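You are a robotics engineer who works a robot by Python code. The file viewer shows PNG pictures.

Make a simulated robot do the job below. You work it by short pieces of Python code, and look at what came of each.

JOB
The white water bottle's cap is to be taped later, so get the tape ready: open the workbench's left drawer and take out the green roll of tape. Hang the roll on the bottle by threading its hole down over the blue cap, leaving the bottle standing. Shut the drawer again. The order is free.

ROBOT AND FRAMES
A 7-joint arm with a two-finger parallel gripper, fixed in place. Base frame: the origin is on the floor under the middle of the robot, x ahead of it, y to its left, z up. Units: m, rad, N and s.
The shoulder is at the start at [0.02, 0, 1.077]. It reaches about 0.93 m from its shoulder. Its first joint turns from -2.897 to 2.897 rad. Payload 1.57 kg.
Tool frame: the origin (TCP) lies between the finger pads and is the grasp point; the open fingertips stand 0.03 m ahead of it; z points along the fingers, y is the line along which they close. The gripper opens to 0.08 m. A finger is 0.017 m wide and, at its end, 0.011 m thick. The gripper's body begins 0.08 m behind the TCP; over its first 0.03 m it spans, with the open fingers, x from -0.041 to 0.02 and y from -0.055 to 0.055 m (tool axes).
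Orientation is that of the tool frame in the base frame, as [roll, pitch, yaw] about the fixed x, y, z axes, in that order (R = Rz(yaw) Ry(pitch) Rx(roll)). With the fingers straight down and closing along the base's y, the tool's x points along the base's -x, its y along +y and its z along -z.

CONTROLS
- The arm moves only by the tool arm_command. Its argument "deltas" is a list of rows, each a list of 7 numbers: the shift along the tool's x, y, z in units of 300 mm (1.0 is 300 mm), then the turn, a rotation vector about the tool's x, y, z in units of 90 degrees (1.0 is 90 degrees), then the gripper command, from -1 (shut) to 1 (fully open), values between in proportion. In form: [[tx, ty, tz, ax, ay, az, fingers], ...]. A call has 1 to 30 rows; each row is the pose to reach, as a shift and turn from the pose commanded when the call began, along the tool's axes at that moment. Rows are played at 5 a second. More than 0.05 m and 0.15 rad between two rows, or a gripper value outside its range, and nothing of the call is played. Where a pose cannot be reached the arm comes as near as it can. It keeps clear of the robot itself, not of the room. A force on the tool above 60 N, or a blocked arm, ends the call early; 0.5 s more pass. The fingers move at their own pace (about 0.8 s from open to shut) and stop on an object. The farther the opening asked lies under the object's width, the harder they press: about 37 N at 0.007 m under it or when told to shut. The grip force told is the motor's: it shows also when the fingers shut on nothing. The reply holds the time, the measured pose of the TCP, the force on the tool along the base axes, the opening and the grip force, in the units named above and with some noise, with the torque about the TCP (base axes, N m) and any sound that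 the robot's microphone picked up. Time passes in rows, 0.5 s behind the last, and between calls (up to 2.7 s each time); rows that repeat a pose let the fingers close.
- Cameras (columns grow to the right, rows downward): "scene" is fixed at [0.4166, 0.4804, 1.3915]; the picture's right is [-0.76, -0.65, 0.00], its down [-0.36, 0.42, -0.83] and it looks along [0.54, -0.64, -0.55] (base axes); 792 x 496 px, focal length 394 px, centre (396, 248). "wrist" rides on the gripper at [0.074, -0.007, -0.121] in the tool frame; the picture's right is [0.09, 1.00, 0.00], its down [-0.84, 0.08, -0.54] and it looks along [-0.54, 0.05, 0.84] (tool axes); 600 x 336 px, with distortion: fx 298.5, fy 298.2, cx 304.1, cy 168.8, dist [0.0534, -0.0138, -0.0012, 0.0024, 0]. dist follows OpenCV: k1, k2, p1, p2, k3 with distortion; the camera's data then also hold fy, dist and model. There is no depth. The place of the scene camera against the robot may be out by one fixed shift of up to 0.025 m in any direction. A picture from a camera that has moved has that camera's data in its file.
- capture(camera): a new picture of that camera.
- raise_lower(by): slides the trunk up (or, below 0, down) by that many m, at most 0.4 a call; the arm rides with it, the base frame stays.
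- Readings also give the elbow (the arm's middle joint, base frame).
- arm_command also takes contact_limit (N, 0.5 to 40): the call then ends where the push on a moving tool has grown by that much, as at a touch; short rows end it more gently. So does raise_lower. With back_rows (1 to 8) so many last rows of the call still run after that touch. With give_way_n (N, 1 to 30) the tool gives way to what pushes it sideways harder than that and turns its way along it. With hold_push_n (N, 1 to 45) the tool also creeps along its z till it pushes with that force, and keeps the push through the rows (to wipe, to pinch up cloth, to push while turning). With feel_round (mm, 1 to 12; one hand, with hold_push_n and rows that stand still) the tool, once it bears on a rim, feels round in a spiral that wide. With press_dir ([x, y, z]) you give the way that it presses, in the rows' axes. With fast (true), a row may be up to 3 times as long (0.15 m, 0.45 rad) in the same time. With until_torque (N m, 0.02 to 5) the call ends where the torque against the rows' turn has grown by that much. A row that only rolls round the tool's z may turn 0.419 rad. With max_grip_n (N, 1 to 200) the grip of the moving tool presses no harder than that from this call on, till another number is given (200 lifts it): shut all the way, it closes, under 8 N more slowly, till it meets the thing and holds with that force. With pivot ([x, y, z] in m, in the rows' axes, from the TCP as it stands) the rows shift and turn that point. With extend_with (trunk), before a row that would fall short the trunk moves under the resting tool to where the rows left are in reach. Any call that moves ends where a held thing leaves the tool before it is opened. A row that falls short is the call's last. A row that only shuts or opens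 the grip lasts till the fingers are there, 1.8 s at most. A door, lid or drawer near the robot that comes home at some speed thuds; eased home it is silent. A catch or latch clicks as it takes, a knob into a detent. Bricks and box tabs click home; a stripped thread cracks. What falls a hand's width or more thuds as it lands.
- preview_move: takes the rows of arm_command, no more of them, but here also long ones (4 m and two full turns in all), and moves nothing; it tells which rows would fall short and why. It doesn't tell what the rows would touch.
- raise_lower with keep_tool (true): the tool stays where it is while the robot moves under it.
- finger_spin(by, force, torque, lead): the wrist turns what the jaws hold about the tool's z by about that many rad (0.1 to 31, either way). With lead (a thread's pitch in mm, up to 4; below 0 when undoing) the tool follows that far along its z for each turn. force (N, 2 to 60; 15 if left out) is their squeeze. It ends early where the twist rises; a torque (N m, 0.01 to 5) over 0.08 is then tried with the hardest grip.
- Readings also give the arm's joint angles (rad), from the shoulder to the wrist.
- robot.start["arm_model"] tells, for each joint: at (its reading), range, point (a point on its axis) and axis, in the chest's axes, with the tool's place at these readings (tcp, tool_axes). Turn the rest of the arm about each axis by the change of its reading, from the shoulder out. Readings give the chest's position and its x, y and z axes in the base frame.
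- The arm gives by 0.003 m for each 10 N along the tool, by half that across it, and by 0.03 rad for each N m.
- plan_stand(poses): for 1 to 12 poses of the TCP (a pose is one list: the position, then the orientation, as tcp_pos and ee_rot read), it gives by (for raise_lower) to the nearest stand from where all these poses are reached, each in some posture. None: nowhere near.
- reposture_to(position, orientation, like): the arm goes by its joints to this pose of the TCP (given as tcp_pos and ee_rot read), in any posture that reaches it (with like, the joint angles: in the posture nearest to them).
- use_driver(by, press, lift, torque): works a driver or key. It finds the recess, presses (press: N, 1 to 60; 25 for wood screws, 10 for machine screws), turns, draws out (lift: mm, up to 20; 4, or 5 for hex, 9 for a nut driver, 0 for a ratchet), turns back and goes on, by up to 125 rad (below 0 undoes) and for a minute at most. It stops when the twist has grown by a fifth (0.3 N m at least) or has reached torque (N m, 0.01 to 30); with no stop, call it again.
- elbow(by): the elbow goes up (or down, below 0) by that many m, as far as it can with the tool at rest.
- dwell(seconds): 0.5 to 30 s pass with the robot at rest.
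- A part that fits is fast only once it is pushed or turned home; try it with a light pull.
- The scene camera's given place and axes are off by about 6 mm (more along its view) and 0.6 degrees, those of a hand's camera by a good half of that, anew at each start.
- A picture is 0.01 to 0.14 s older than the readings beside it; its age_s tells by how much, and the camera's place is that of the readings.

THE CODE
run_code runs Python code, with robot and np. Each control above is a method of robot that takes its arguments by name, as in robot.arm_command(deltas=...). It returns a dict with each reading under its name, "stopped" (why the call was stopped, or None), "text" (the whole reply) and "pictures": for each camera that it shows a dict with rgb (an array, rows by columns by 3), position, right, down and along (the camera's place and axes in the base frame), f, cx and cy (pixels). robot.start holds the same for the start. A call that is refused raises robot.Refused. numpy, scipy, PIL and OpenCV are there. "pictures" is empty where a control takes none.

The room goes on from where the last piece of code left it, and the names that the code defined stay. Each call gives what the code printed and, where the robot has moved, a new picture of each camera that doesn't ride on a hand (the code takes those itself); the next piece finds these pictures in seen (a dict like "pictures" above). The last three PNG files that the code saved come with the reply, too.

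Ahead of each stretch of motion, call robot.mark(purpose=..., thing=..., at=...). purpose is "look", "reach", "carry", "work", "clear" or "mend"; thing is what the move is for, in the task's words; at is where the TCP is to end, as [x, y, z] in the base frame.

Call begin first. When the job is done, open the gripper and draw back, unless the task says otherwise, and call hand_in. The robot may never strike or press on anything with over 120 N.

Request:
begin()

```text
The code runs in /workdir/runs/start0.
clock: 0.0
tcp_pos: [0.4077, -0.139, 1.1985]
ee_rot: [-3.141, -0.001, 3.142]
contact_force: [0.5, -0.1, -0.4]
ft_torque: [0.03, 0.02, -0.01]
opening: 0.0801
finger_force: 0.2
joint angles: [0.162, 0.101, -0.201, 1.595, 0.021, 1.447, -0.365]
elbow: [0.09, -0.0173, 1.4302]
trunk travel left (down, up): [-0.257, 0.223]
chest position: [-0.0004, 0.0003, 1.0772]
chest axes: [[1.0, -0.0002, 0.0], [0.0002, 1.0, 0.0], [0.0, 0.0, 1.0]]
at 0 s; pictures: scene
```

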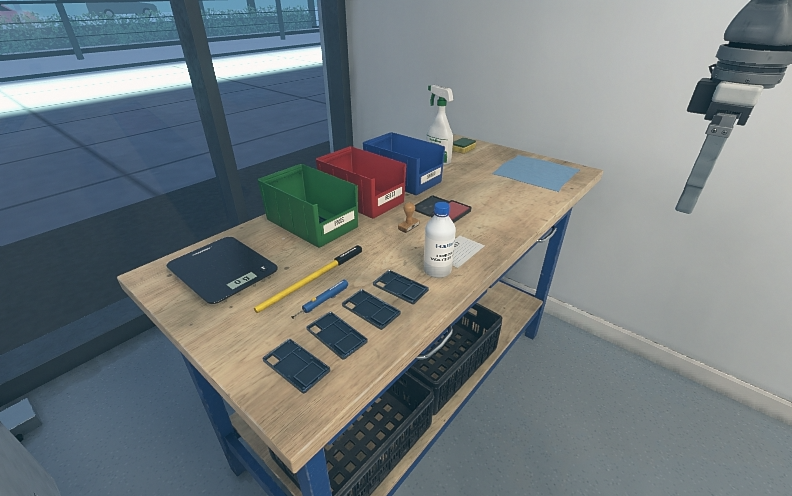

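```python
from PIL import Image
import cv2
print(robot.start.keys())
print(robot.start['arm_model'])
s=robot.start['pictures']['scene']
print({k:v for k,v in s.items() if k!='rgb'})
w=robot.capture(camera='wrist')
print(w.keys())
w=w['pictures']['wrist']
print({k:v for k,v in w.items() if k!='rgb'})
Image.fromarray(w['rgb']).resize((1200,672),Image.LANCZOS).save('w0.png')
Image.fromarray(s['rgb']).resize((1584,992),Image.LANCZOS).save('s0.png')
Image.fromarray(s['rgb'][170:400,350:610]).resize((1300,1150),Image.LANCZOS).save('s0c.png')
```

```text
dict_keys(['stopped', 'text', 'clock', 'tcp_pos', 'ee_rot', 'contact_force', 'ft_torque', 'opening', 'finger_force', 'joint angles', 'elbow', 'trunk travel left (down, up)', 'chest position', 'chest axes', 'pictures', 'arm_model'])
{'at': [0.16232, 0.10175, -0.20071, 1.59453, 0.02042, 1.4474, -0.36442], 'range': [[-2.86234, 2.86234], [-1.46608, 2.05949], [-2.56563, 2.56563], [0.03491, 2.56563], [-2.86234, 2.86234], [-2.00713, 2.00713], [-3.00197, 3.00197]], 'point': [[0.02, 0.0, -0.14], [0.02, 0.0, 0.0], [0.0308, -0.0018, 0.1074], [0.0879, -0.018, 0.3547], [0.1929, -0.0574, 0.3753], [0.4073, -0.1392, 0.3468], [0.4073, -0.1392, 0.2768]], 'axis': [[0.0, 0.0, -1.0], [0.1617, 0.9868, 0.0], [0.1002, -0.0164, 0.9948], [0.3542, 0.935, -0.0202], [0.9272, -0.3539, -0.1231], [0.3566, 0.9343, 0.0001], [0.0, 0.0001, -1.0]], 'slides': [False, False, False, False, False, False, False], 'tcp': [0.4073, -0.1392, 0.1218], 'tool_axes': [[-1.0, 0.0003, 0.0], [0.0003, 1.0, 0.0001], [0.0, 0.0001, -1.0]]}
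{'position': array([0.4166, 0.4804, 1.3915]), 'right': array([-0.7634, -0.646 ,  0.    ]), 'down': array([-0.3572,  0.4222, -0.8332]), 'along': array([ 0.5382, -0.636 , -0.553 ]), 'f': 394.1, 'cx': 396.0, 'cy': 248.0, 'age_s': 0.045}
dict_keys(['stopped', 'text', 'taken', 'pictures'])
{'position': array([ 0.3345, -0.146 ,  1.3192]), 'right': array([-9.240e-02,  9.957e-01,  3.000e-04]), 'down': array([0.8374, 0.0777, 0.541 ]), 'along': array([ 0.5386,  0.0502, -0.8411]), 'f': 298.5, 'cx': 304.1, 'cy': 168.8, 'fy': 298.2, 'dist': array([ 0.0534, -0.0138, -0.0012,  0.0024,  0.    ]), 'model': 'radial', 'age_s': 0.039}
at 0 s; pictures: w0.png, s0.png, s0c.png
```

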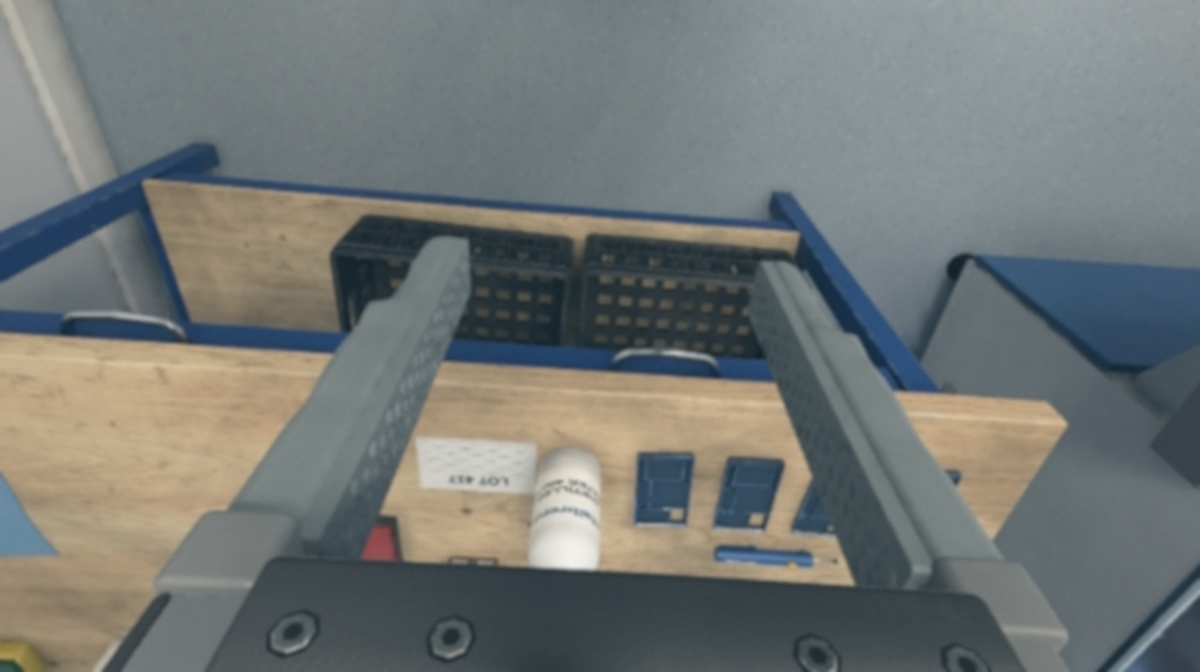

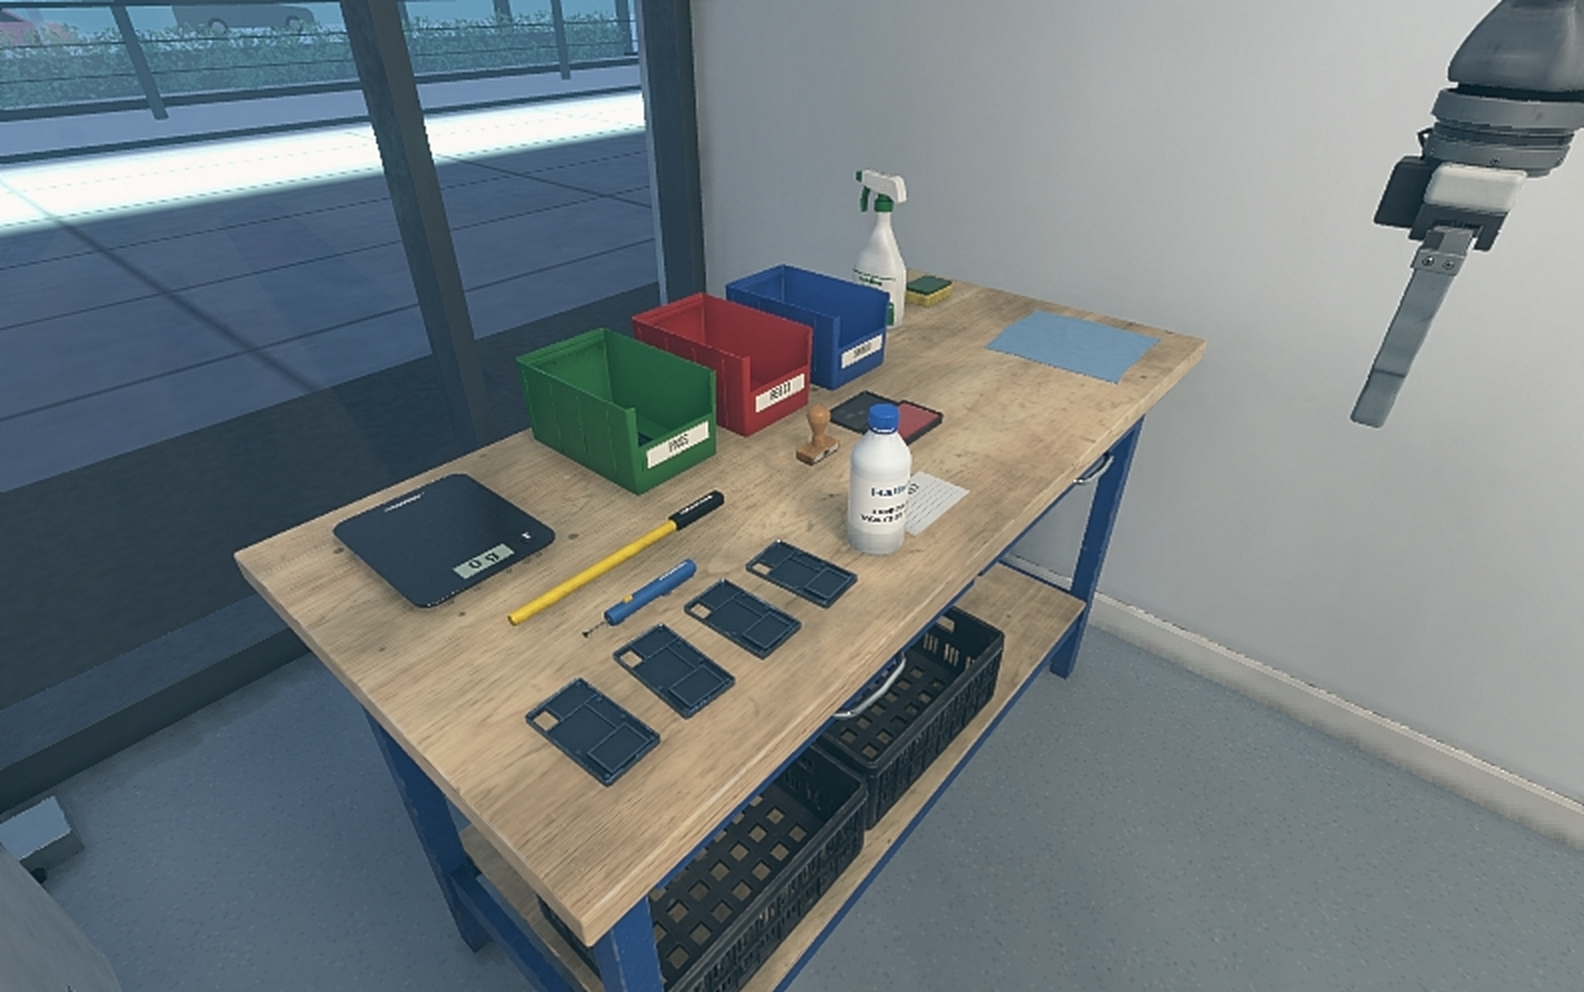

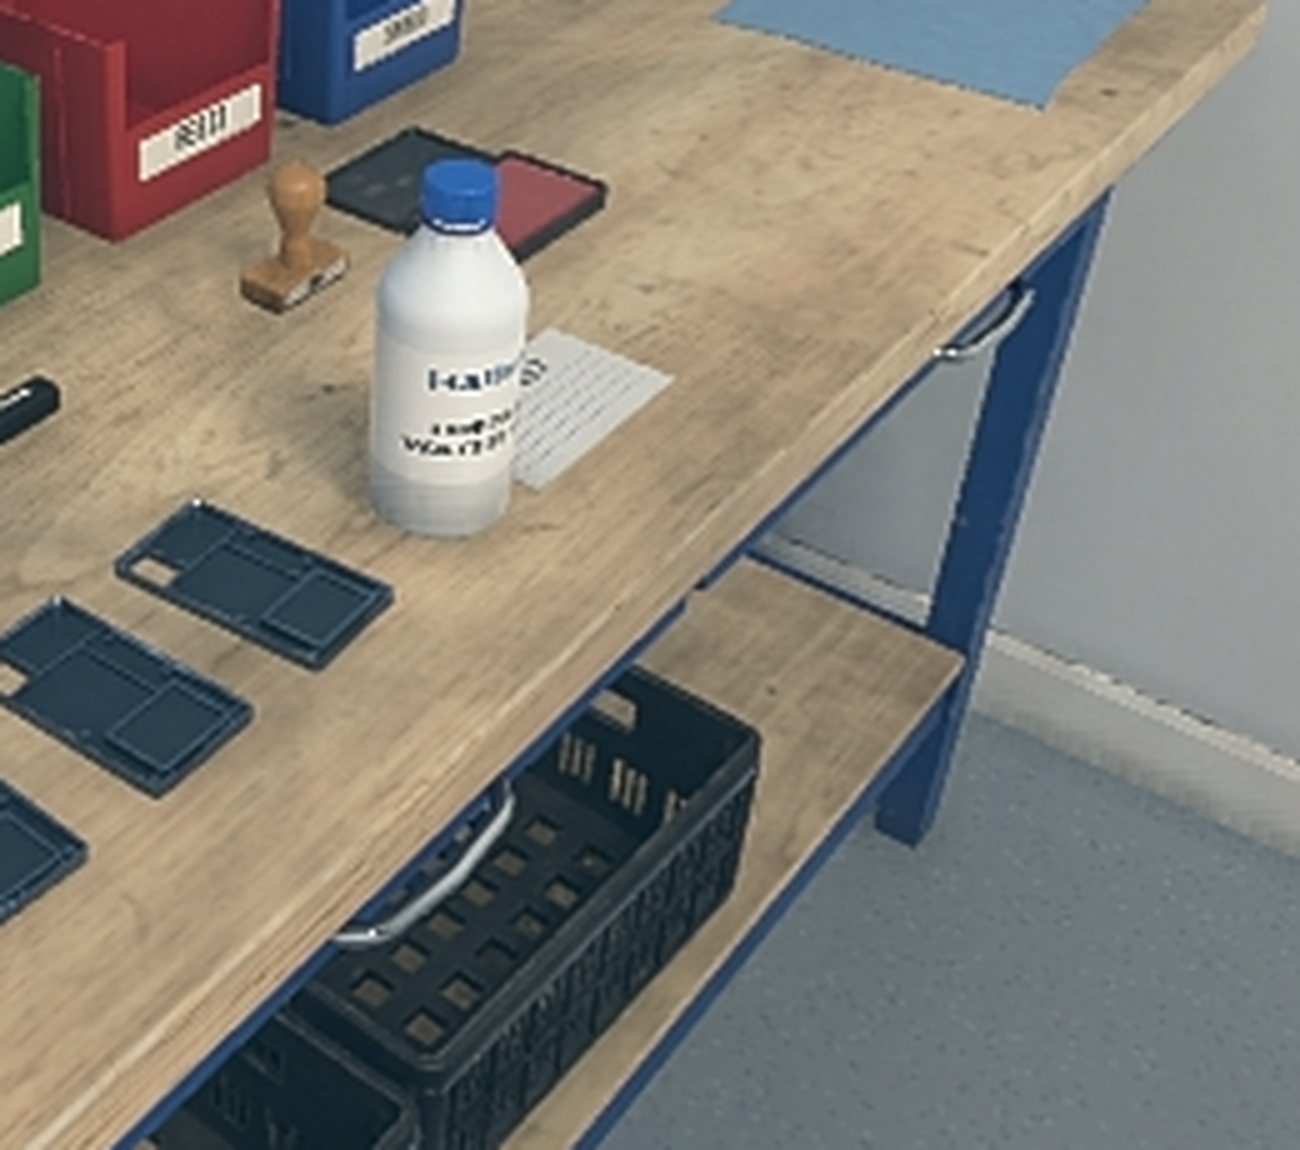

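```python
from scipy.spatial.transform import Rotation as Rot
from PIL import ImageDraw
def ray(c,u,v):
    if 'dist' in c and c['dist'] is not None:
        K=np.array([[c['f'],0,c['cx']],[0,c.get('fy',c['f']),c['cy']],[0,0,1]])
        p=cv2.undistortPoints(np.array([[[u,v]]],float),K,np.array(c['dist']))[0,0]
    else:
        p=[(u-c['cx'])/c['f'],(v-c['cy'])/c['f']]
    d=p[0]*np.array(c['right'])+p[1]*np.array(c['down'])+np.array(c['along'])
    return np.array(c['position']),d/np.linalg.norm(d)
def proj(c,P):
    P=np.atleast_2d(P)-np.array(c['position'])
    q=np.stack([P@c['right'],P@c['down'],P@c['along']],1)
    K=np.array([[c['f'],0,c['cx']],[0,c.get('fy',c['f']),c['cy']],[0,0,1]])
    d=np.array(c['dist']) if 'dist' in c else np.zeros(5)
    return cv2.projectPoints(q.astype(float),np.zeros(3),np.zeros(3),K,d)[0][:,0,:]
def tri(*rs):
    A=np.zeros((3,3));b=np.zeros(3)
    for o,d in rs:
        M=np.eye(3)-np.outer(d,d);A+=M;b+=M@o
    P=np.linalg.solve(A,b)
    return P,[float(np.linalg.norm(np.cross(P-o,d))) for o,d in rs]
def onz(c,u,v,z):
    o,d=ray(c,u,v);return o+d*(z-o[2])/d[2]
def onx(c,u,v,x):
    o,d=ray(c,u,v);return o+d*(x-o[0])/d[0]
def crop(c,u0,v0,u1,v1,k,name,step=10,pts=None):
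    im=Image.fromarray(c['rgb'][v0:v1,u0:u1]).resize(((u1-u0)*k,(v1-v0)*k),Image.BICUBIC)
    d=ImageDraw.Draw(im)
    for u in range((u0//step+1)*step,u1,step):
        x=(u-u0+0.5)*k; d.line([x,0,x,8],fill='yellow'); d.text((x+2,8),str(u),fill='yellow')
    for v in range((v0//step+1)*step,v1,step):
        y=(v-v0+0.5)*k; d.line([0,y,8,y],fill='yellow'); d.text((10,y-5),str(v),fill='yellow')
    for u in range((u0//step+1)*step,u1,step):
        for v in range((v0//step+1)*step,v1,step):
            x=(u-u0+0.5)*k;y=(v-v0+0.5)*k; d.point([x,y],fill='yellow');d.point([x+1,y],fill='yellow')
    if pts is not None:
        for u,v in pts:
            x=(u-u0+0.5)*k;y=(v-v0+0.5)*k; d.ellipse([x-2,y-2,x+2,y+2],outline='red')
    im.save(name)
np.set_printoptions(precision=4,suppress=True)
w0=w;s0=s
crop(w0,200,160,400,290,6,'a.png')
crop(s0,400,300,480,380,12,'b.png')
crop(w0,440,170,560,250,9,'c.png')
```

```text
at 0 s; pictures: a.png, b.png, c.png
```

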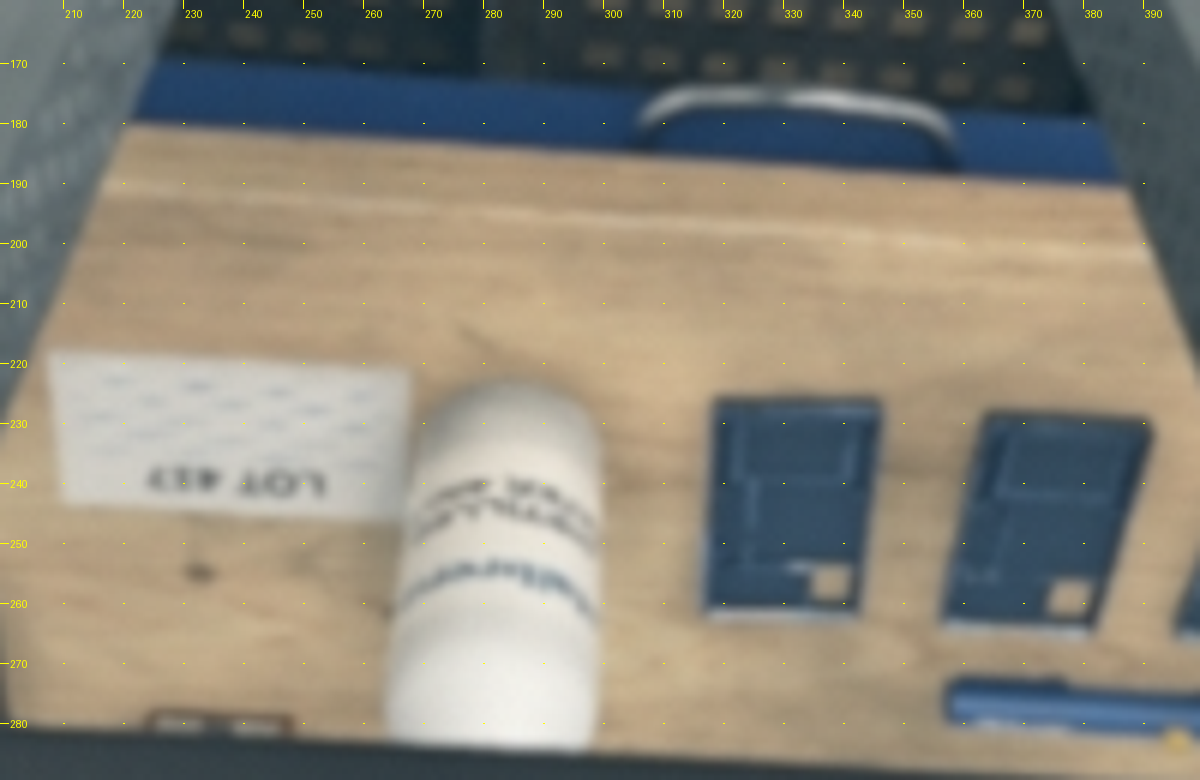

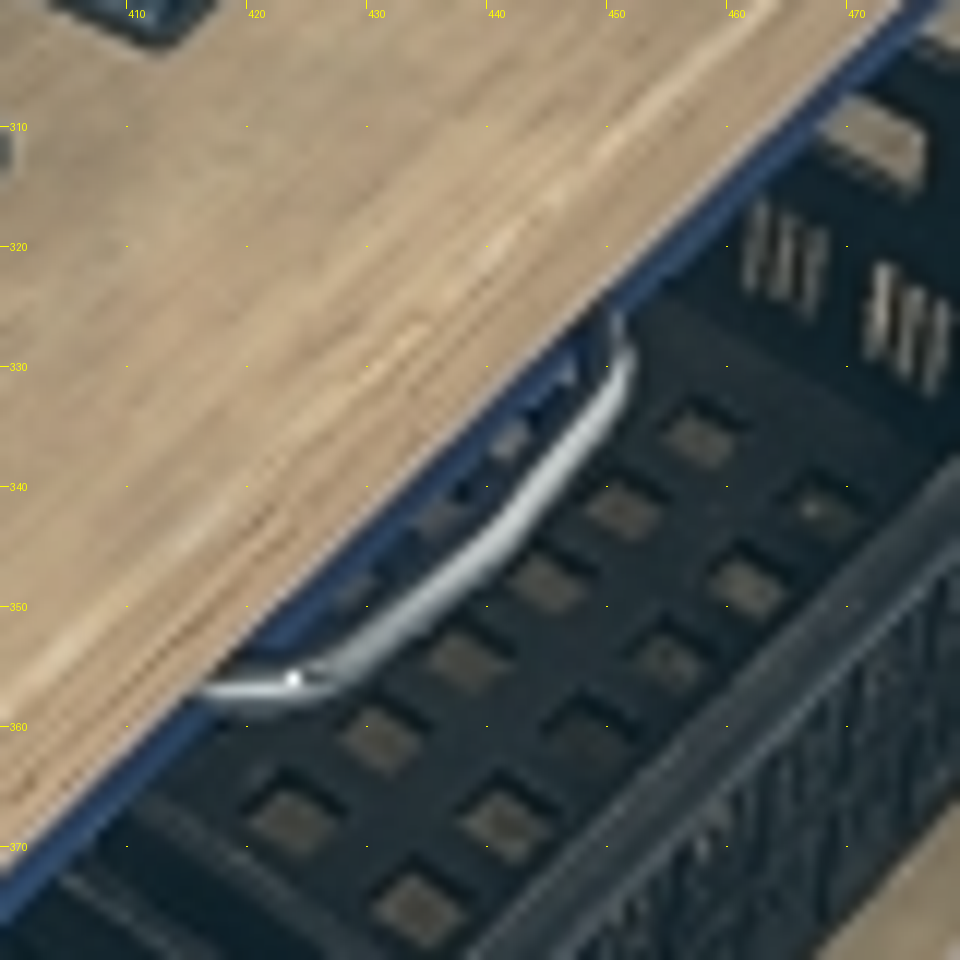

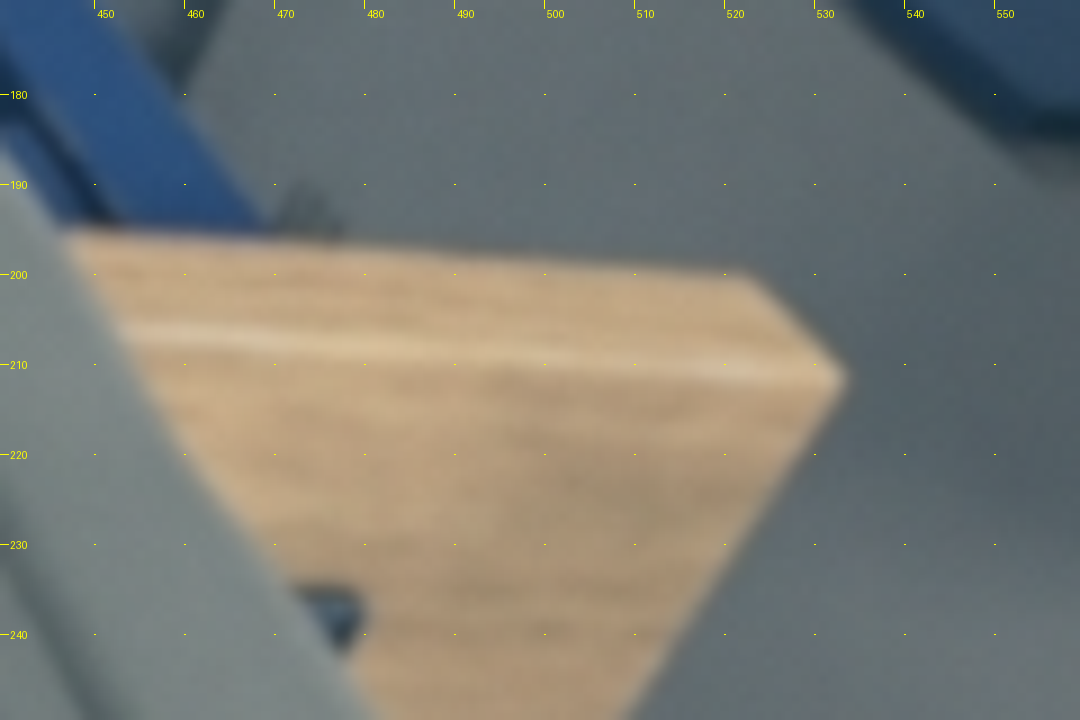

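```python
pairs={'corner top':((533.5,211.3),(291.5,459.5)),
'corner bot':((522.5,200),(294,473)),
'paper fr':((207.5,217.8),(484.3,245.5)),
'paper fl':((268,221.2),(457,267.8)),
'paper br':((210,243.4),(460,235.3)),
'case1 fr':((318,225.5),(428,288.5)),
'case1 fl':((346.5,226),(413,303)),
'case1 hole':((337.5,256.5),(380,284)),
'case2 hole':((377.5,259),(351.3,305.5)),
'handle mid':((332,175.7),(440,345.5)),
'handle L':((353.5,179.8),(427,356)),
'handle R':((311.5,176.5),(451,331.5)),
'knot':((232.6,254.8),(469,219))}
for k,(a,b) in pairs.items():
    print(k,*tri(ray(w0,*a),ray(s0,*b)))
crop(s0,260,420,340,496,12,'a.png')
crop(s0,660,30,792,230,5,'b.png',pts=proj(s0,np.array([[0.4077,-0.139+d,1.1985-0.03] for d in (-.051,-.04,.04,.051)])))
crop(s0,410,190,490,290,10,'c.png')
```

```text
corner top [0.7065 0.3528 0.8466] [0.00815400376701286, 0.008154003767012915]
corner bot [0.7075 0.3538 0.8099] [0.00883787424843885, 0.008837874248438557]
paper fr [ 0.7895 -0.3123  0.836 ] [0.0015386646220639383, 0.0015386646220638832]
paper fl [ 0.7882 -0.1831  0.8372] [0.002649625192935456, 0.0026496251929355474]
paper br [ 0.863  -0.3114  0.8388] [0.0006430569732694494, 0.0006430569732695128]
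case1 fr [ 0.7915 -0.074   0.839 ] [0.004503252768078177, 0.004503252768078056]
case1 fl [ 0.7847 -0.0127  0.842 ] [0.004883353440677558, 0.004883353440677575]
case1 hole [ 0.8821 -0.0171  0.8404] [0.0034659307730091236, 0.0034659307730091206]
case2 hole [0.8771 0.0759 0.8439] [0.0033928695548385087, 0.0033928695548388578]
handle mid [ 0.7298 -0.0432  0.7301] [0.0040410404960533625, 0.004041040496053458]
handle L [0.7291 0.007  0.7411] [0.003707519869047584, 0.003707519869047671]
handle R [ 0.734  -0.0919  0.7332] [0.003523769206057618, 0.003523769206057613]
knot [ 0.8001 -0.2421  0.9322] [0.009035966205055894, 0.00903596620505591]
at 0 s; pictures: a.png, b.png, c.png
```

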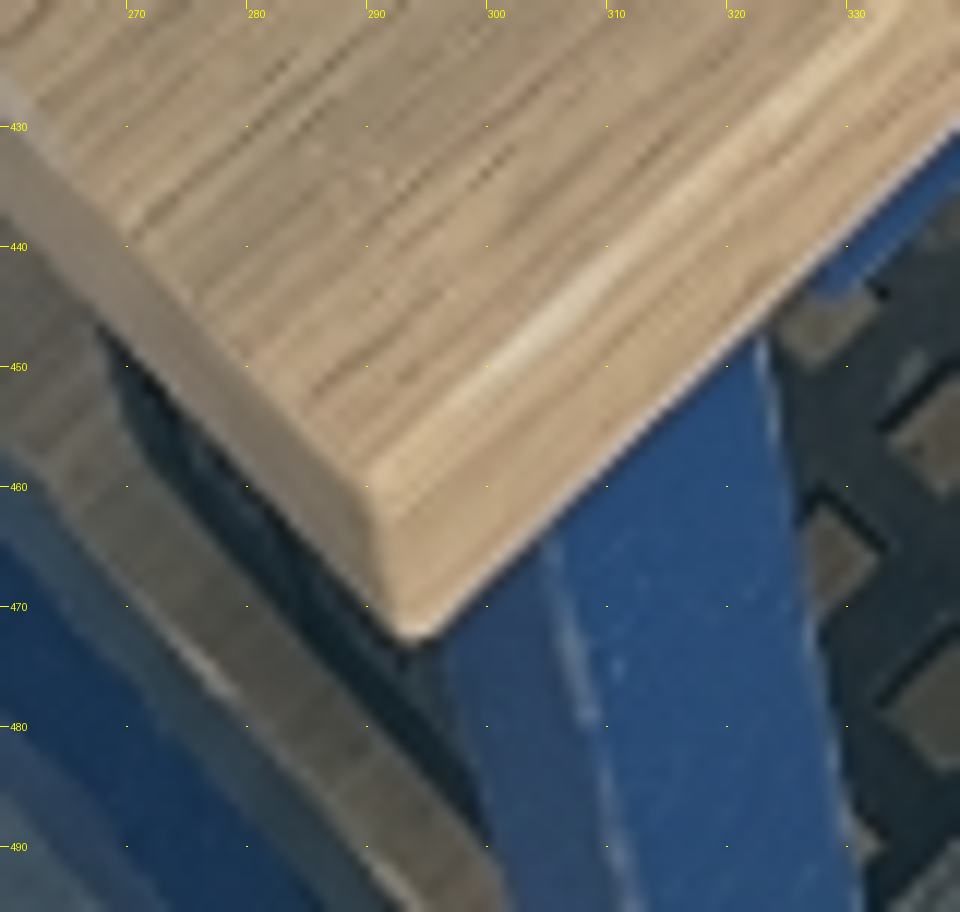

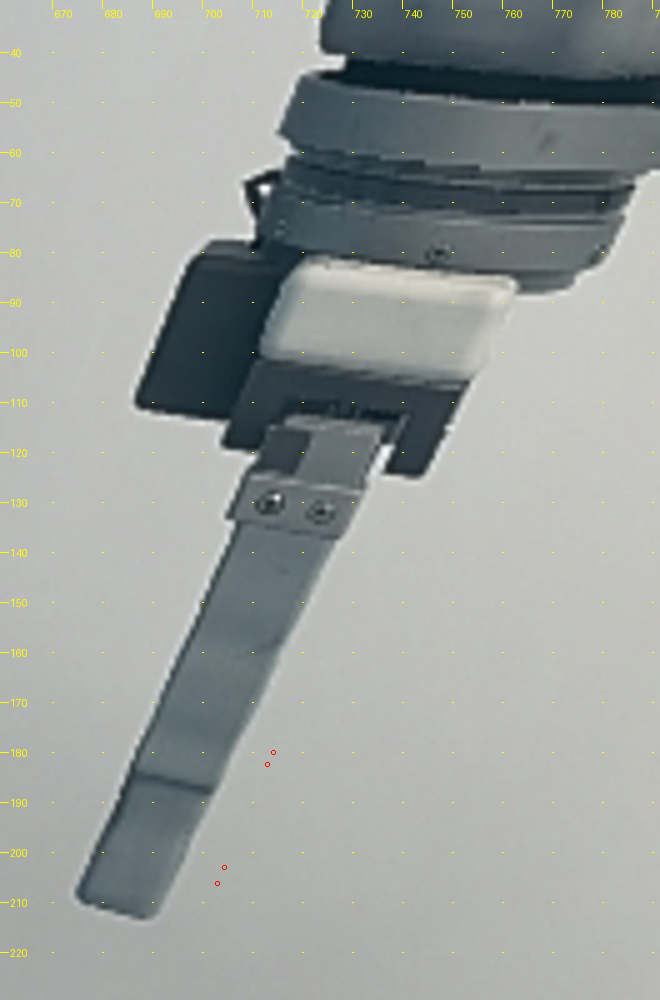

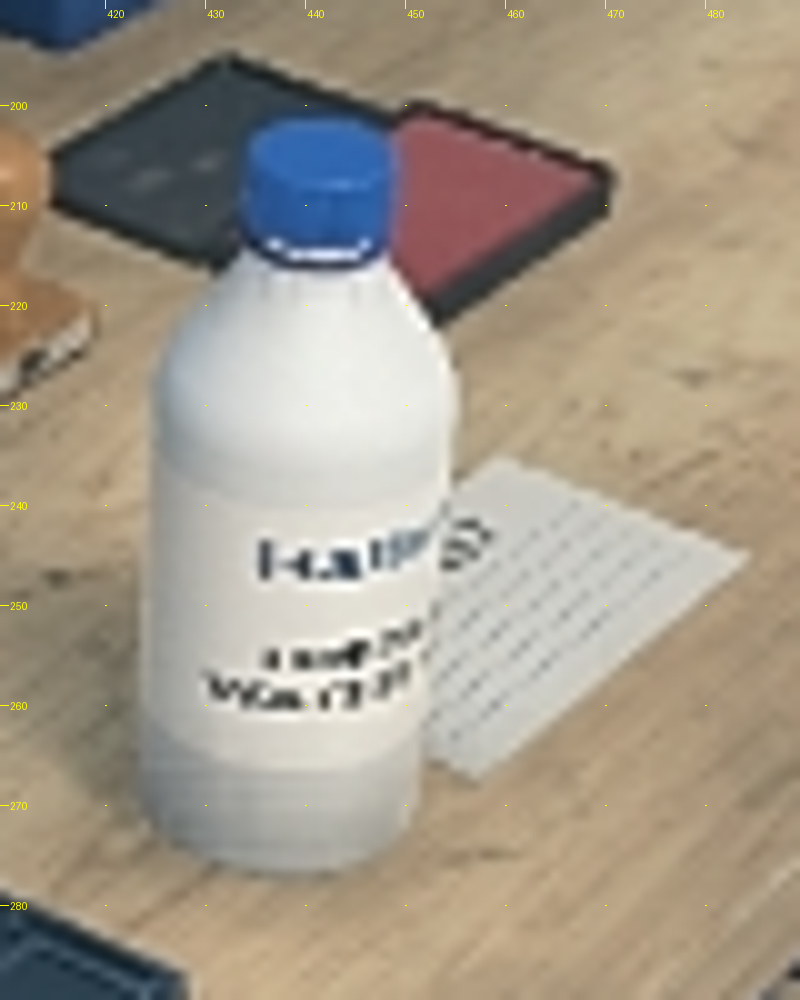

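```python
from scipy.optimize import least_squares
def adj(c,p):
    c=dict(c);R=Rot.from_rotvec(p[3:6]).as_matrix()
    c['position']=np.array(c['position'])+p[:3]
    for k in('right','down','along'):c[k]=R@np.array(c[k])
    return c
good=['corner top','corner bot','paper fr','paper fl','paper br','case1 fr','case1 fl','case1 hole','case2 hole']
pairs['corner top']=((533.5,211.3),(290.3,459))
known=[(np.array([0.4077,-0.139+.046,1.1985-0.03]),(682.5,211))]
def res(p):
    S=adj(s0,p[:6]);W=adj(w0,p[6:12]);r=[]
    for k in good:
        a,b=pairs[k];P,_=tri(ray(W,*a),ray(S,*b))
        r+=list((proj(W,P)[0]-a)/.6)+list((proj(S,P)[0]-b)/.6)
        if k in('corner top','paper fr','paper fl','paper br','case1 hole','case2 hole'): r.append((P[2]-p[12]+(0.002 if 'corner' in k else -0.001))/0.002)
    for P,uv in known:r+=list((proj(S,P)[0]-uv)/1.0)
    r+=list(p[:3]/0.015)+list(p[3:6]/0.007)+list(p[6:9]/0.002)+list(p[9:12]/0.004)
    return np.array(r)
f=least_squares(res,np.r_[np.zeros(12),0.84]);print(f.x,f.cost)
pS=f.x[:6];S=adj(s0,pS);W=adj(w0,f.x[6:12]);zt=f.x[12]
for k,(a,b) in pairs.items():
    print(k,*tri(ray(W,*a),ray(S,*b)))
print('corners',[onz(S,*p,zt) for p in[(290.3,459),(603,170),(117,276.5)]])
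print('front edge wrist',[onz(W,*p,zt) for p in[(533.5,211.3),(220,191),(385,201.3)]])
print('bottle base',onz(S,437.5,267.5,zt),onz(W,284.5,232,zt))
b=onz(S,437.5,267.5,zt);print('cap',onx(S,441.6,204.8,b[0]))
```

```text
[-0.0223 -0.0085  0.0096 -0.0021  0.0016  0.0096  0.0006 -0.0001  0.0005
  0.0024 -0.0013 -0.0042  0.8552] 5.98703652181645
corner top [0.6963 0.3441 0.8537] [0.00038810477984303185, 0.00038810477984300436]
corner bot [0.6958 0.3446 0.8181] [3.1412114578877876e-05, 3.1412114578821376e-05]
paper fr [ 0.7687 -0.3054  0.8571] [0.00012315188092359552, 0.00012315188092345354]
paper fl [ 0.769  -0.1819  0.8558] [0.0001442028276274166, 0.00014420282762749132]
paper br [ 0.8417 -0.3057  0.858 ] [0.0004723501704269926, 0.0004723501704268153]
case1 fr [ 0.7738 -0.0768  0.8553] [0.0007647369295272846, 0.0007647369295271806]
case1 fl [ 0.7679 -0.0174  0.8571] [0.0005681880177557789, 0.0005681880177557222]
case1 hole [ 0.865  -0.0217  0.854 ] [4.602775094815862e-06, 4.60277509456414e-06]
case2 hole [0.8615 0.0693 0.8556] [0.0008637189528196597, 0.0008637189528195858]
handle mid [ 0.7133 -0.0463  0.7491] [0.0015157408849278574, 0.0015157408849278938]
handle L [0.7131 0.0025 0.7587] [0.0022100781798854332, 0.0022100781798856536]
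handle R [ 0.7168 -0.0935  0.7531] [0.001529031420981468, 0.001529031420981308]
knot [ 0.7797 -0.2387  0.9495] [0.007761559531969188, 0.00776155953196934]
corners [array([0.6959, 0.3444, 0.8552]), array([ 0.7017, -1.023 ,  0.8552]), array([1.3297, 0.3482, 0.8552])]
front edge wrist [array([0.6947, 0.3424, 0.8552]), array([ 0.6988, -0.2764,  0.8552]), array([0.6962, 0.0479, 0.8552])]
bottle base [ 0.8042 -0.1536  0.8552] [ 0.7978 -0.1461  0.8552]
cap [ 0.8042 -0.1513  1.0198]
at 0 s; pictures: none, as the robot has not moved
```

```python
from scipy.spatial.transform import Slerp
from scipy.interpolate import CubicSpline
def Rof(e):return Rot.from_euler('xyz',e).as_matrix()
def eul(R):return Rot.from_matrix(R).as_euler('xyz')
st={'p':np.array(robot.start['tcp_pos']),'R':Rof(robot.start['ee_rot']),'g':1.0}
def gv(w):return float(np.clip(w/0.04-1,-1,1))
def rows_of(poses):
    out=[]
    for p,R,g in poses:
        out.append([*map(float,st['R'].T@(p-st['p'])/0.3),*map(float,Rot.from_matrix(st['R'].T@R).as_rotvec()/(np.pi/2)),float(g)])
    return out
def path(way,v=0.04,wv=0.12,nmin=3,start=None):
    # way: list of (p,R,g); smooth path through them with eased ends
    s0_=start or (st['p'],st['R'],st['g'])
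    W=[s0_]+[(np.array(p,float),R,g) for p,R,g in way]
    t=[0]
    for a,b in zip(W,W[1:]):
        t.append(t[-1]+max(np.linalg.norm(b[0]-a[0])/v,Rot.from_matrix(a[1].T@b[1]).magnitude()/wv,1e-3))
    t=np.array(t);n=max(nmin,int(np.ceil(t[-1]))+3)
    sp=np.minimum(1,np.minimum(np.arange(1,n+1),np.arange(n,0,-1))/3.5);u=np.minimum(np.cumsum(sp)/sp.sum()*t[-1],t[-1])
    from scipy.interpolate import PchipInterpolator
    P=PchipInterpolator(t,np.array([w[0] for w in W]))(u)
    Rs=Slerp(t,Rot.from_matrix([w[1] for w in W]))(u).as_matrix()
    G=np.interp(u,t,[w[2] for w in W])
    return list(zip(P,Rs,G))
def show(r):
    print({k:r.get(k) for k in('stopped','clock','tcp_pos','ee_rot','contact_force','ft_torque','opening','finger_force','joint angles','elbow')})
def play(poses,**kw):
    r=robot.arm_command(deltas=rows_of(poses),**kw)
    st['g']=poses[-1][2]
    if r['stopped'] or 'give_way_n' in kw or np.linalg.norm(np.array(r['tcp_pos'])-poses[-1][0])>0.008:
        st['p']=np.array(r['tcp_pos']);st['R']=Rof(r['ee_rot'])
    else: st['p'],st['R']=poses[-1][0],poses[-1][1]
    print(r['text']);return r
def Rh(t,sg):
    z=np.array([np.cos(t),0,-np.sin(t)]);y=sg*np.array([np.sin(t),0,np.cos(t)]);return np.stack([np.cross(y,z),y,z],1)
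H=np.array([0.713,-0.046,0.752])
for sg in(1,-1):
  for t in (20,30):
    R=Rh(np.radians(t),sg)
    ps=path([(H-0.11*R[:,2],R,gv(0.045))])
    ps2=ps+[(H,R,0)]+[(H-[d,0,0],R,0) for d in(.1,.2,.25,.3,.35,.4)]
    print(sg,t,len(ps),robot.preview_move(deltas=rows_of(ps2))['text'])
```

```text
1 20 19 would fall short: row 17, 18, 19, 20, 21, 24, 25, 26 (row 17: joint 5 at its end (1 is at the shoulder); short by 0.013 m and 0.052 rad; no clear posture reaches the last pose from here; with extend_with the robot looks for a place from which the rows are in reach)
1 30 19 would fall short: row 18, 19, 20, 21, 22, 23, 24, 25, 26 (row 18: joint 5 at its end (1 is at the shoulder); short by 0.004 m and 0.017 rad; no clear posture reaches the last pose from here; with extend_with the robot looks for a place from which the rows are in reach)
-1 20 19 would fall short: row 24, 25, 26 (row 24: the arm would meet the robot's body; short by 0.004 m and 0.0 rad; no clear posture reaches the last pose from here; with extend_with the robot looks for a place from which the rows are in reach)
-1 30 19 would fall short: row 25, 26 (row 25: the arm would meet the robot's body; short by 0.033 m and 0.0 rad; no clear posture reaches the last pose from here; it does with the tool turned by [0.262, 0.0, 0.454] rad about the base axes; with extend_with the robot looks for a place from which the rows are in reach)
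at 0 s; pictures: scene
```

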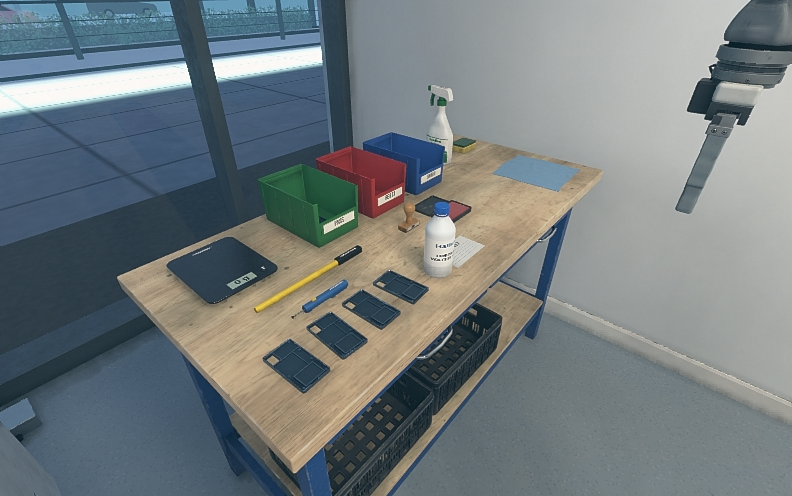

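```python
AM=robot.start['arm_model'];q0=np.array(AM['at']);rng=np.array(AM['range']);chest=np.array(robot.start['chest position'])
def fk(q,full=False):
    R=np.eye(3);t=np.zeros(3);pts=[];axs=[]
    for i in range(7):
        a=np.array(AM['axis'][i]);p=np.array(AM['point'][i])
        pts.append(R@p+t+chest);axs.append(R@a)
        Ri=Rot.from_rotvec(a/np.linalg.norm(a)*(q[i]-q0[i])).as_matrix()
        t=R@(p-Ri@p)+t;R=R@Ri
    P=R@np.array(AM['tcp'])+t+chest;RR=R@np.array(AM['tool_axes']).T
    return (P,RR,np.array(pts),np.array(axs)) if full else (P,RR)
def ik(q,p,R,it=30):
    q=q.copy()
    for _ in range(it):
        P,RR,pts,axs=fk(q,True)
        e=np.r_[p-P,0.3*Rot.from_matrix(R@RR.T).as_rotvec()]
        J=np.r_[np.cross(axs,P-pts).T,0.3*axs.T]
        q=np.clip(q+J.T@np.linalg.solve(J@J.T+1e-4*np.eye(6),e),rng[:,0],rng[:,1])
    return q
R=Rh(np.radians(30),-1);Rd=Rof([np.pi,0,np.pi])
ps=path([(H-0.11*R[:,2],R,gv(0.035))])
q=q0.copy()
for p,Rr,g in ps+[(H-d*R[:,2],R,0) for d in(.07,.03,0)]+[(H-[d,0,0],R,0) for d in np.arange(.04,.3,.04)]:
    q=ik(q,p,Rr);print(p,q,fk(q,True)[2][3])
for D in (.27,.29,.3):
    ch=ps[1::2]+[ps[-1],(H,R,0),(H-[.14,0,0],R,0),(H-[D,0,0]-.012*R[:,2],R,0),(H-[D,0,0]-.05*R[:,2],R,0),(np.array([.55,-.05,.95]),Rd,0),(np.array([.6,-.05,.74]),Rd,0),(np.array([.6,-.1,1.1]),Rd,0),(np.array([.8,-.15,1.1]),Rd,0),(np.array([.8,-.15,1.0]),Rd,0)]
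    print(len(ch),robot.preview_move(deltas=rows_of(ch))['text'])
```

```text
[ 0.4114 -0.1374  1.1917] [ 0.1554  0.1017 -0.1945  1.616   0.0105  1.4082 -0.3755] [ 0.0877 -0.017   1.4319]
[ 0.4187 -0.1341  1.1781] [ 0.1428  0.0974 -0.1829  1.6618 -0.0082  1.3298 -0.3969] [ 0.0865 -0.0156  1.4322]
[ 0.4296 -0.1293  1.1576] [ 0.1251  0.0947 -0.1667  1.7285 -0.0366  1.2108 -0.4273] [ 0.086  -0.0137  1.4324]
[ 0.4424 -0.1236  1.1338] [ 0.1063  0.0976 -0.1494  1.803  -0.0713  1.0694 -0.4595] [ 0.0874 -0.012   1.4322]
[ 0.4552 -0.118   1.11  ] [ 0.0891  0.1078 -0.1342  1.8734 -0.1096  0.9253 -0.4869] [ 0.0914 -0.0107  1.4314]
[ 0.468  -0.1123  1.0862] [ 0.0729  0.1261 -0.1217  1.9391 -0.1546  0.7784 -0.507 ] [ 0.0981 -0.0096  1.43  ]
[ 0.4808 -0.1067  1.0623] [ 0.0558  0.1534 -0.1139  1.9992 -0.2119  0.6291 -0.5147] [ 0.1078 -0.0085  1.4278]
[ 0.4935 -0.101   1.0385] [ 0.0325  0.1904 -0.117   2.0527 -0.291   0.4778 -0.5006] [ 0.1209 -0.007   1.4242]
[ 0.5063 -0.0953  1.0147] [-0.0133  0.2387 -0.1495  2.0984 -0.4069  0.3249 -0.4481] [ 0.1376 -0.0032  1.419 ]
[ 0.5191 -0.0897  0.9908] [-0.1249  0.3029 -0.2622  2.1352 -0.5655  0.1644 -0.3428] [0.1585 0.0088 1.4109]
[ 0.5319 -0.084   0.967 ] [-0.341   0.4044 -0.5051  2.1616 -0.6914 -0.0268 -0.2369] [0.1846 0.0413 1.3963]
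[ 0.5447 -0.0783  0.9432] [-0.5209  0.5518 -0.7213  2.1764 -0.6744 -0.2377 -0.2399] [0.2135 0.0855 1.3703]
[ 0.5575 -0.0727  0.9193] [-0.5957  0.7011 -0.817   2.1785 -0.5898 -0.4251 -0.3068] [0.2406 0.12   1.3371]
[ 0.5703 -0.067   0.8955] [-0.624   0.8416 -0.8548  2.1672 -0.5015 -0.5888 -0.3775] [0.2647 0.1449 1.3003]
[ 0.583  -0.0614  0.8717] [-0.6314  0.9729 -0.8654  2.1419 -0.4165 -0.7319 -0.4463] [0.2852 0.1622 1.2615]
[ 0.5958 -0.0557  0.8479] [-0.6279  1.0958 -0.863   2.1025 -0.3366 -0.8559 -0.5132] [0.3022 0.1733 1.222 ]
[ 0.6068 -0.0509  0.8274] [-0.6195  1.195  -0.8563  2.0575 -0.2729 -0.9481 -0.5699] [0.3139 0.1784 1.1884]
[ 0.6141 -0.0476  0.8138] [-0.6118  1.2582 -0.8512  2.0218 -0.2332 -1.0028 -0.6077] [0.3205 0.1799 1.1664]
[ 0.6177 -0.046   0.807 ] [-0.6074  1.289  -0.8486  2.0023 -0.2143 -1.0281 -0.6267] [0.3234 0.1801 1.1555]
[ 0.6524 -0.046   0.787 ] [-0.5637  1.3472 -0.8298  1.8551 -0.2066 -0.9526 -0.6101] [0.3341 0.1692 1.1345]
[ 0.687 -0.046  0.767] [-0.5157  1.4081 -0.8141  1.6969 -0.2032 -0.8713 -0.5936] [0.3442 0.1557 1.1123]
[ 0.713 -0.046  0.752] [-0.4758  1.4562 -0.8041  1.5687 -0.2039 -0.8055 -0.5808] [0.3512 0.1434 1.0947]
[ 0.673 -0.046  0.752] [-0.5266  1.4375 -0.8042  1.7249 -0.1614 -0.9098 -0.6123] [0.3432 0.1599 1.1015]
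[ 0.633 -0.046  0.752] [-0.5693  1.4258 -0.7983  1.8671 -0.1232 -1.0114 -0.6384] [0.3357 0.1735 1.1055]
[ 0.593 -0.046  0.752] [-0.6048  1.4214 -0.7864  1.998  -0.0863 -1.1128 -0.6603] [0.3292 0.1848 1.1069]
[ 0.553 -0.046  0.752] [-0.6334  1.4247 -0.7678  2.1193 -0.0486 -1.2157 -0.6784] [0.3236 0.194  1.1052]
[ 0.513 -0.046  0.752] [-0.6549  1.4367 -0.7413  2.2318 -0.008  -1.3219 -0.6928] [0.3193 0.2013 1.1003]
[ 0.473 -0.046  0.752] [-0.6689  1.4587 -0.7055  2.3356  0.0376 -1.4333 -0.7034] [0.3163 0.2065 1.0915]
[ 0.433 -0.046  0.752] [-0.6744  1.4926 -0.6585  2.4303  0.0904 -1.5515 -0.71  ] [0.3146 0.2093 1.0783]
19 would fall short: row 15, 18, 19 (row 15: joint 4 at its end (1 is at the shoulder); short by 0.223 m and 1.763 rad; no clear posture reaches the last pose from here; with extend_with the robot looks for a place from which the rows are in reach)
19 would fall short: row 14, 15, 18, 19 (row 14: joint 4 at its end (1 is at the shoulder); short by 0.014 m and 0.0 rad; no clear posture reaches the last pose from here; with extend_with the robot looks for a place from which the rows are in reach)
19 would fall short: row 14, 15, 18, 19 (row 14: joint 4 at its end (1 is at the shoulder); short by 0.021 m and 0.0 rad; no clear posture reaches the last pose from here; with extend_with the robot looks for a place from which the rows are in reach)
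at 0 s; pictures: scene
```

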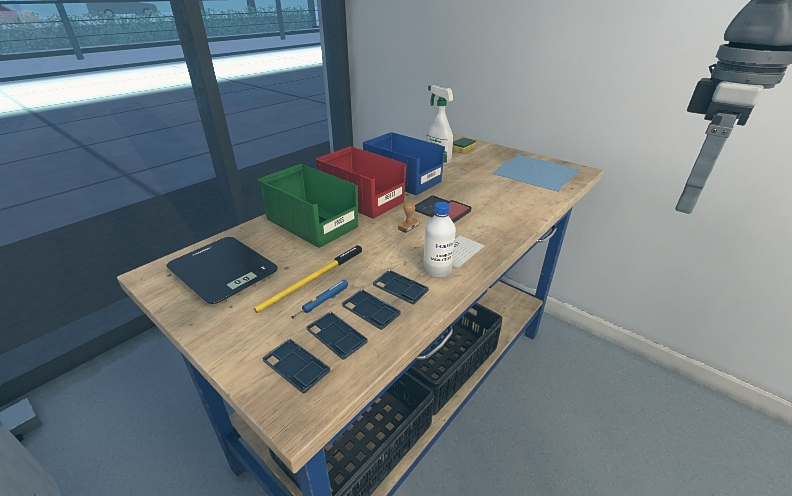

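```python
for q4 in(0.035,0.2,0.4,0.6,0.8,1.0,2.4,2.565):
    q=q0.copy();q[3]=q4;P,RR,pts,_=fk(q,True);print(q4,np.linalg.norm(pts[5]-pts[1]))
def Rlean(a,az,roll=0):
    # fingers lean by a from straight down toward azimuth az; roll 0: camera on the low side
    return Rot.from_euler('z',az).as_matrix()@Rot.from_euler('y',-a).as_matrix()@Rd@Rot.from_euler('z',roll).as_matrix()
R=Rh(np.radians(30),-1)
for a in(15,20,25,30,35,40,45):
    for x in(.8,.77):
        Rl=Rlean(np.radians(a),-0.19)
        r=robot.plan_stand(poses=[[*map(float,p),*map(float,eul(Q))] for p,Q in[([x,-.15,1.06],Rl),([x,-.15,1.0],Rl)]])
        print(a,x,r['text'])
for D in(.25,.28,.3,.33):
    r=robot.plan_stand(poses=[[*map(float,p),*map(float,eul(Q))] for p,Q in[(H,R),(H-[D,0,0],R),(H-[D,0,0]-.05*R[:,2],R),(H-[D,0,-.08]-.05*R[:,2],R)]])
    print(D,r['text'])
```

```text
0.035 0.7010529824560471
0.2 0.7033003512101135
0.4 0.6996166183893752
0.6 0.6889482636890901
0.8 0.6714021533566258
1.0 0.6471540877317231
2.4 0.3179639374735405
2.565 0.26531290166194665
15 0.8 by: None
15 0.77 by: None
20 0.8 by: None
20 0.77 by: None
25 0.8 by: None
25 0.77 by: None
30 0.8 by: None
30 0.77 by: 0.1
35 0.8 by: None
35 0.77 by: 0.1
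40 0.8 by: 0.1
40 0.77 by: 0.1
45 0.8 by: 0.1
45 0.77 by: 0.1
0.25 by: 0.1
0.28 by: None
0.3 by: None
0.33 by: None
at 0 s; pictures: scene
```

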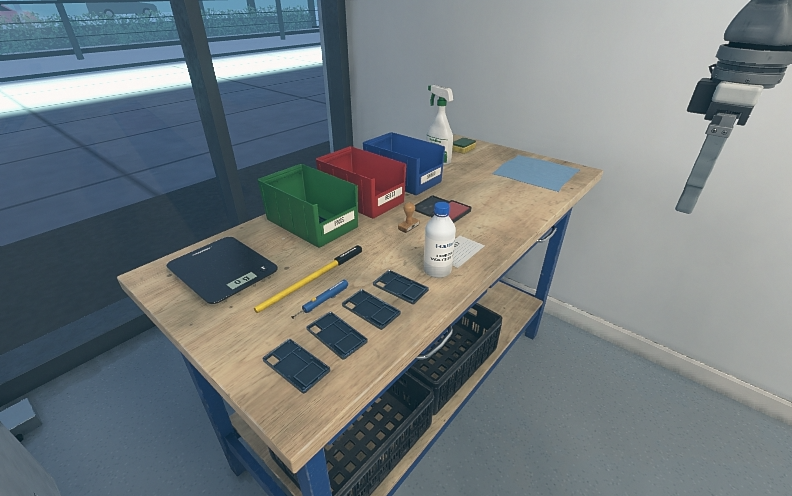

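```python
for yaw in(15,20):
  for t in (25,30):
    R=Rh(np.radians(t),-1)@Rot.from_euler('y',-np.radians(yaw)).as_matrix()
    print(yaw,t,R[:,2])
    ps=path([(H-0.11*R[:,2],R,gv(0.035))])
    q=q0.copy();qs=[]
    for p,Rr,g in ps:
        q=ik(q,p,Rr);qs.append(q)
    print(np.abs(np.diff(qs,axis=0)).max(0),q,fk(q,True)[2][3])
    for D in (.27,.3,.32):
        ch=ps+[(H,R,0),(H-[.14,0,0],R,0),(H-[D,0,0]-.012*R[:,2],R,0),(H-[D,0,0]-.05*R[:,2],R,0)]
        print(D,len(ch),robot.preview_move(deltas=rows_of(ch))['text'][:150])
```

```text
15 25 [ 0.8754  0.2588 -0.4082]
[0.1356 0.1033 0.1505 0.0801 0.1029 0.1664 0.1473] [ 0.5502  1.1012  0.2646  1.9047 -0.6815 -0.8845 -1.549 ] [ 0.3106 -0.1677  1.2107]
0.27 24 every row is in reach
0.3 24 every row is in reach
0.32 24 would fall short: row 24 (row 24: the arm would meet the robot's body; short by 0.031 m and 0.0 rad; no clear posture reaches the last pose from here;
15 30 [ 0.8365  0.2588 -0.483 ]
[0.1534 0.1034 0.1727 0.0742 0.1201 0.1532 0.1664] [ 0.7147  1.1051  0.4825  1.8973 -0.6487 -0.6432 -1.6846] [ 0.2832 -0.2074  1.2118]
0.27 24 every row is in reach
0.3 24 every row is in reach
0.32 24 every row is in reach
20 25 [ 0.8517  0.342  -0.3971]
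[0.2605 0.1251 0.2903 0.0769 0.1576 0.1588 0.2434] [ 1.0211  1.3614  0.7914  1.8393 -0.8207 -0.4787 -1.9393] [ 0.2269 -0.2915  1.1286]
0.27 25 every row is in reach
0.3 25 every row is in reach
0.32 25 every row is in reach
20 30 [ 0.8138  0.342  -0.4698]
[0.2489 0.1369 0.2817 0.0749 0.1509 0.1524 0.2585] [ 1.0709  1.3814  0.9053  1.8323 -0.5775 -0.3089 -2.1764] [ 0.2146 -0.3006  1.1243]
0.27 24 every row is in reach
0.3 24 every row is in reach
0.32 24 every row is in reach
at 0 s; pictures: scene
```

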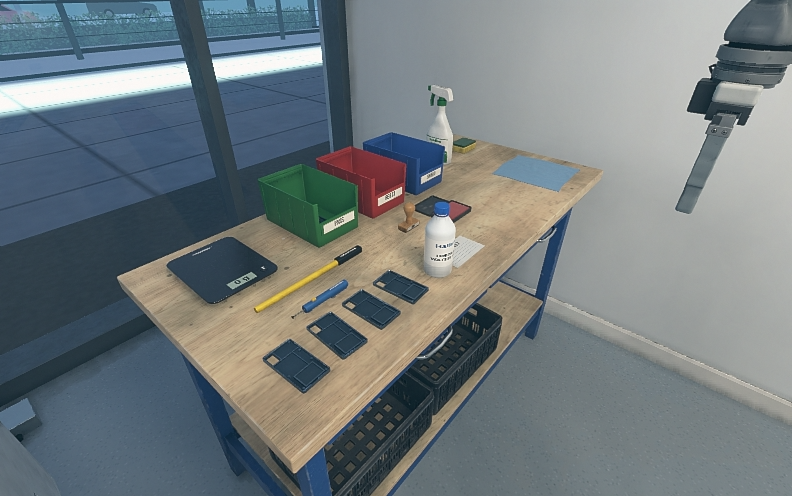

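```python
RH=Rh(np.radians(30),-1)@Rot.from_euler('y',-np.radians(15)).as_matrix()
robot.mark(purpose='reach',thing="the left drawer's handle",at=[float(x) for x in H])
r=play(path([(H-0.11*RH[:,2],RH,gv(0.035))]))
def cap(n='wrist'):
    c=robot.capture(camera=n)['pictures'][n]
    return adj(c,pS) if n=='scene' else c
def big(c,name,k=2,pts=None,step=50):
    crop(c,0,0,c['rgb'].shape[1],c['rgb'].shape[0],k,name,step=step,pts=pts)
w1=cap();s1=cap('scene');r1=r
big(w1,'a.png',pts=proj(w1,H))
```

```text
clock: 4.7
tcp_pos: [0.6215, -0.0744, 0.8058]
ee_rot: [-2.079, 0.134, -1.344]
contact_force: [-0.6, -0.3, -0.1]
ft_torque: [0.03, 0.03, -0.01]
opening: 0.0341
finger_force: 0.1
joint angles: [0.667, 1.079, 0.426, 1.902, -0.661, -0.674, -1.62]
elbow: [0.2889, -0.1935, 1.2183]
joints allow a turn about the tool's z of: [6.283, -3.142]
trunk travel left (down, up): [-0.257, 0.223]
chest position: [-0.0005, -0.0008, 1.0758]
chest axes: [[1.0, 0.0, 0.0], [0.0, 1.0, 0.0], [0.0, 0.0, 1.0]]
at 5 s; pictures: scene, a.png
```

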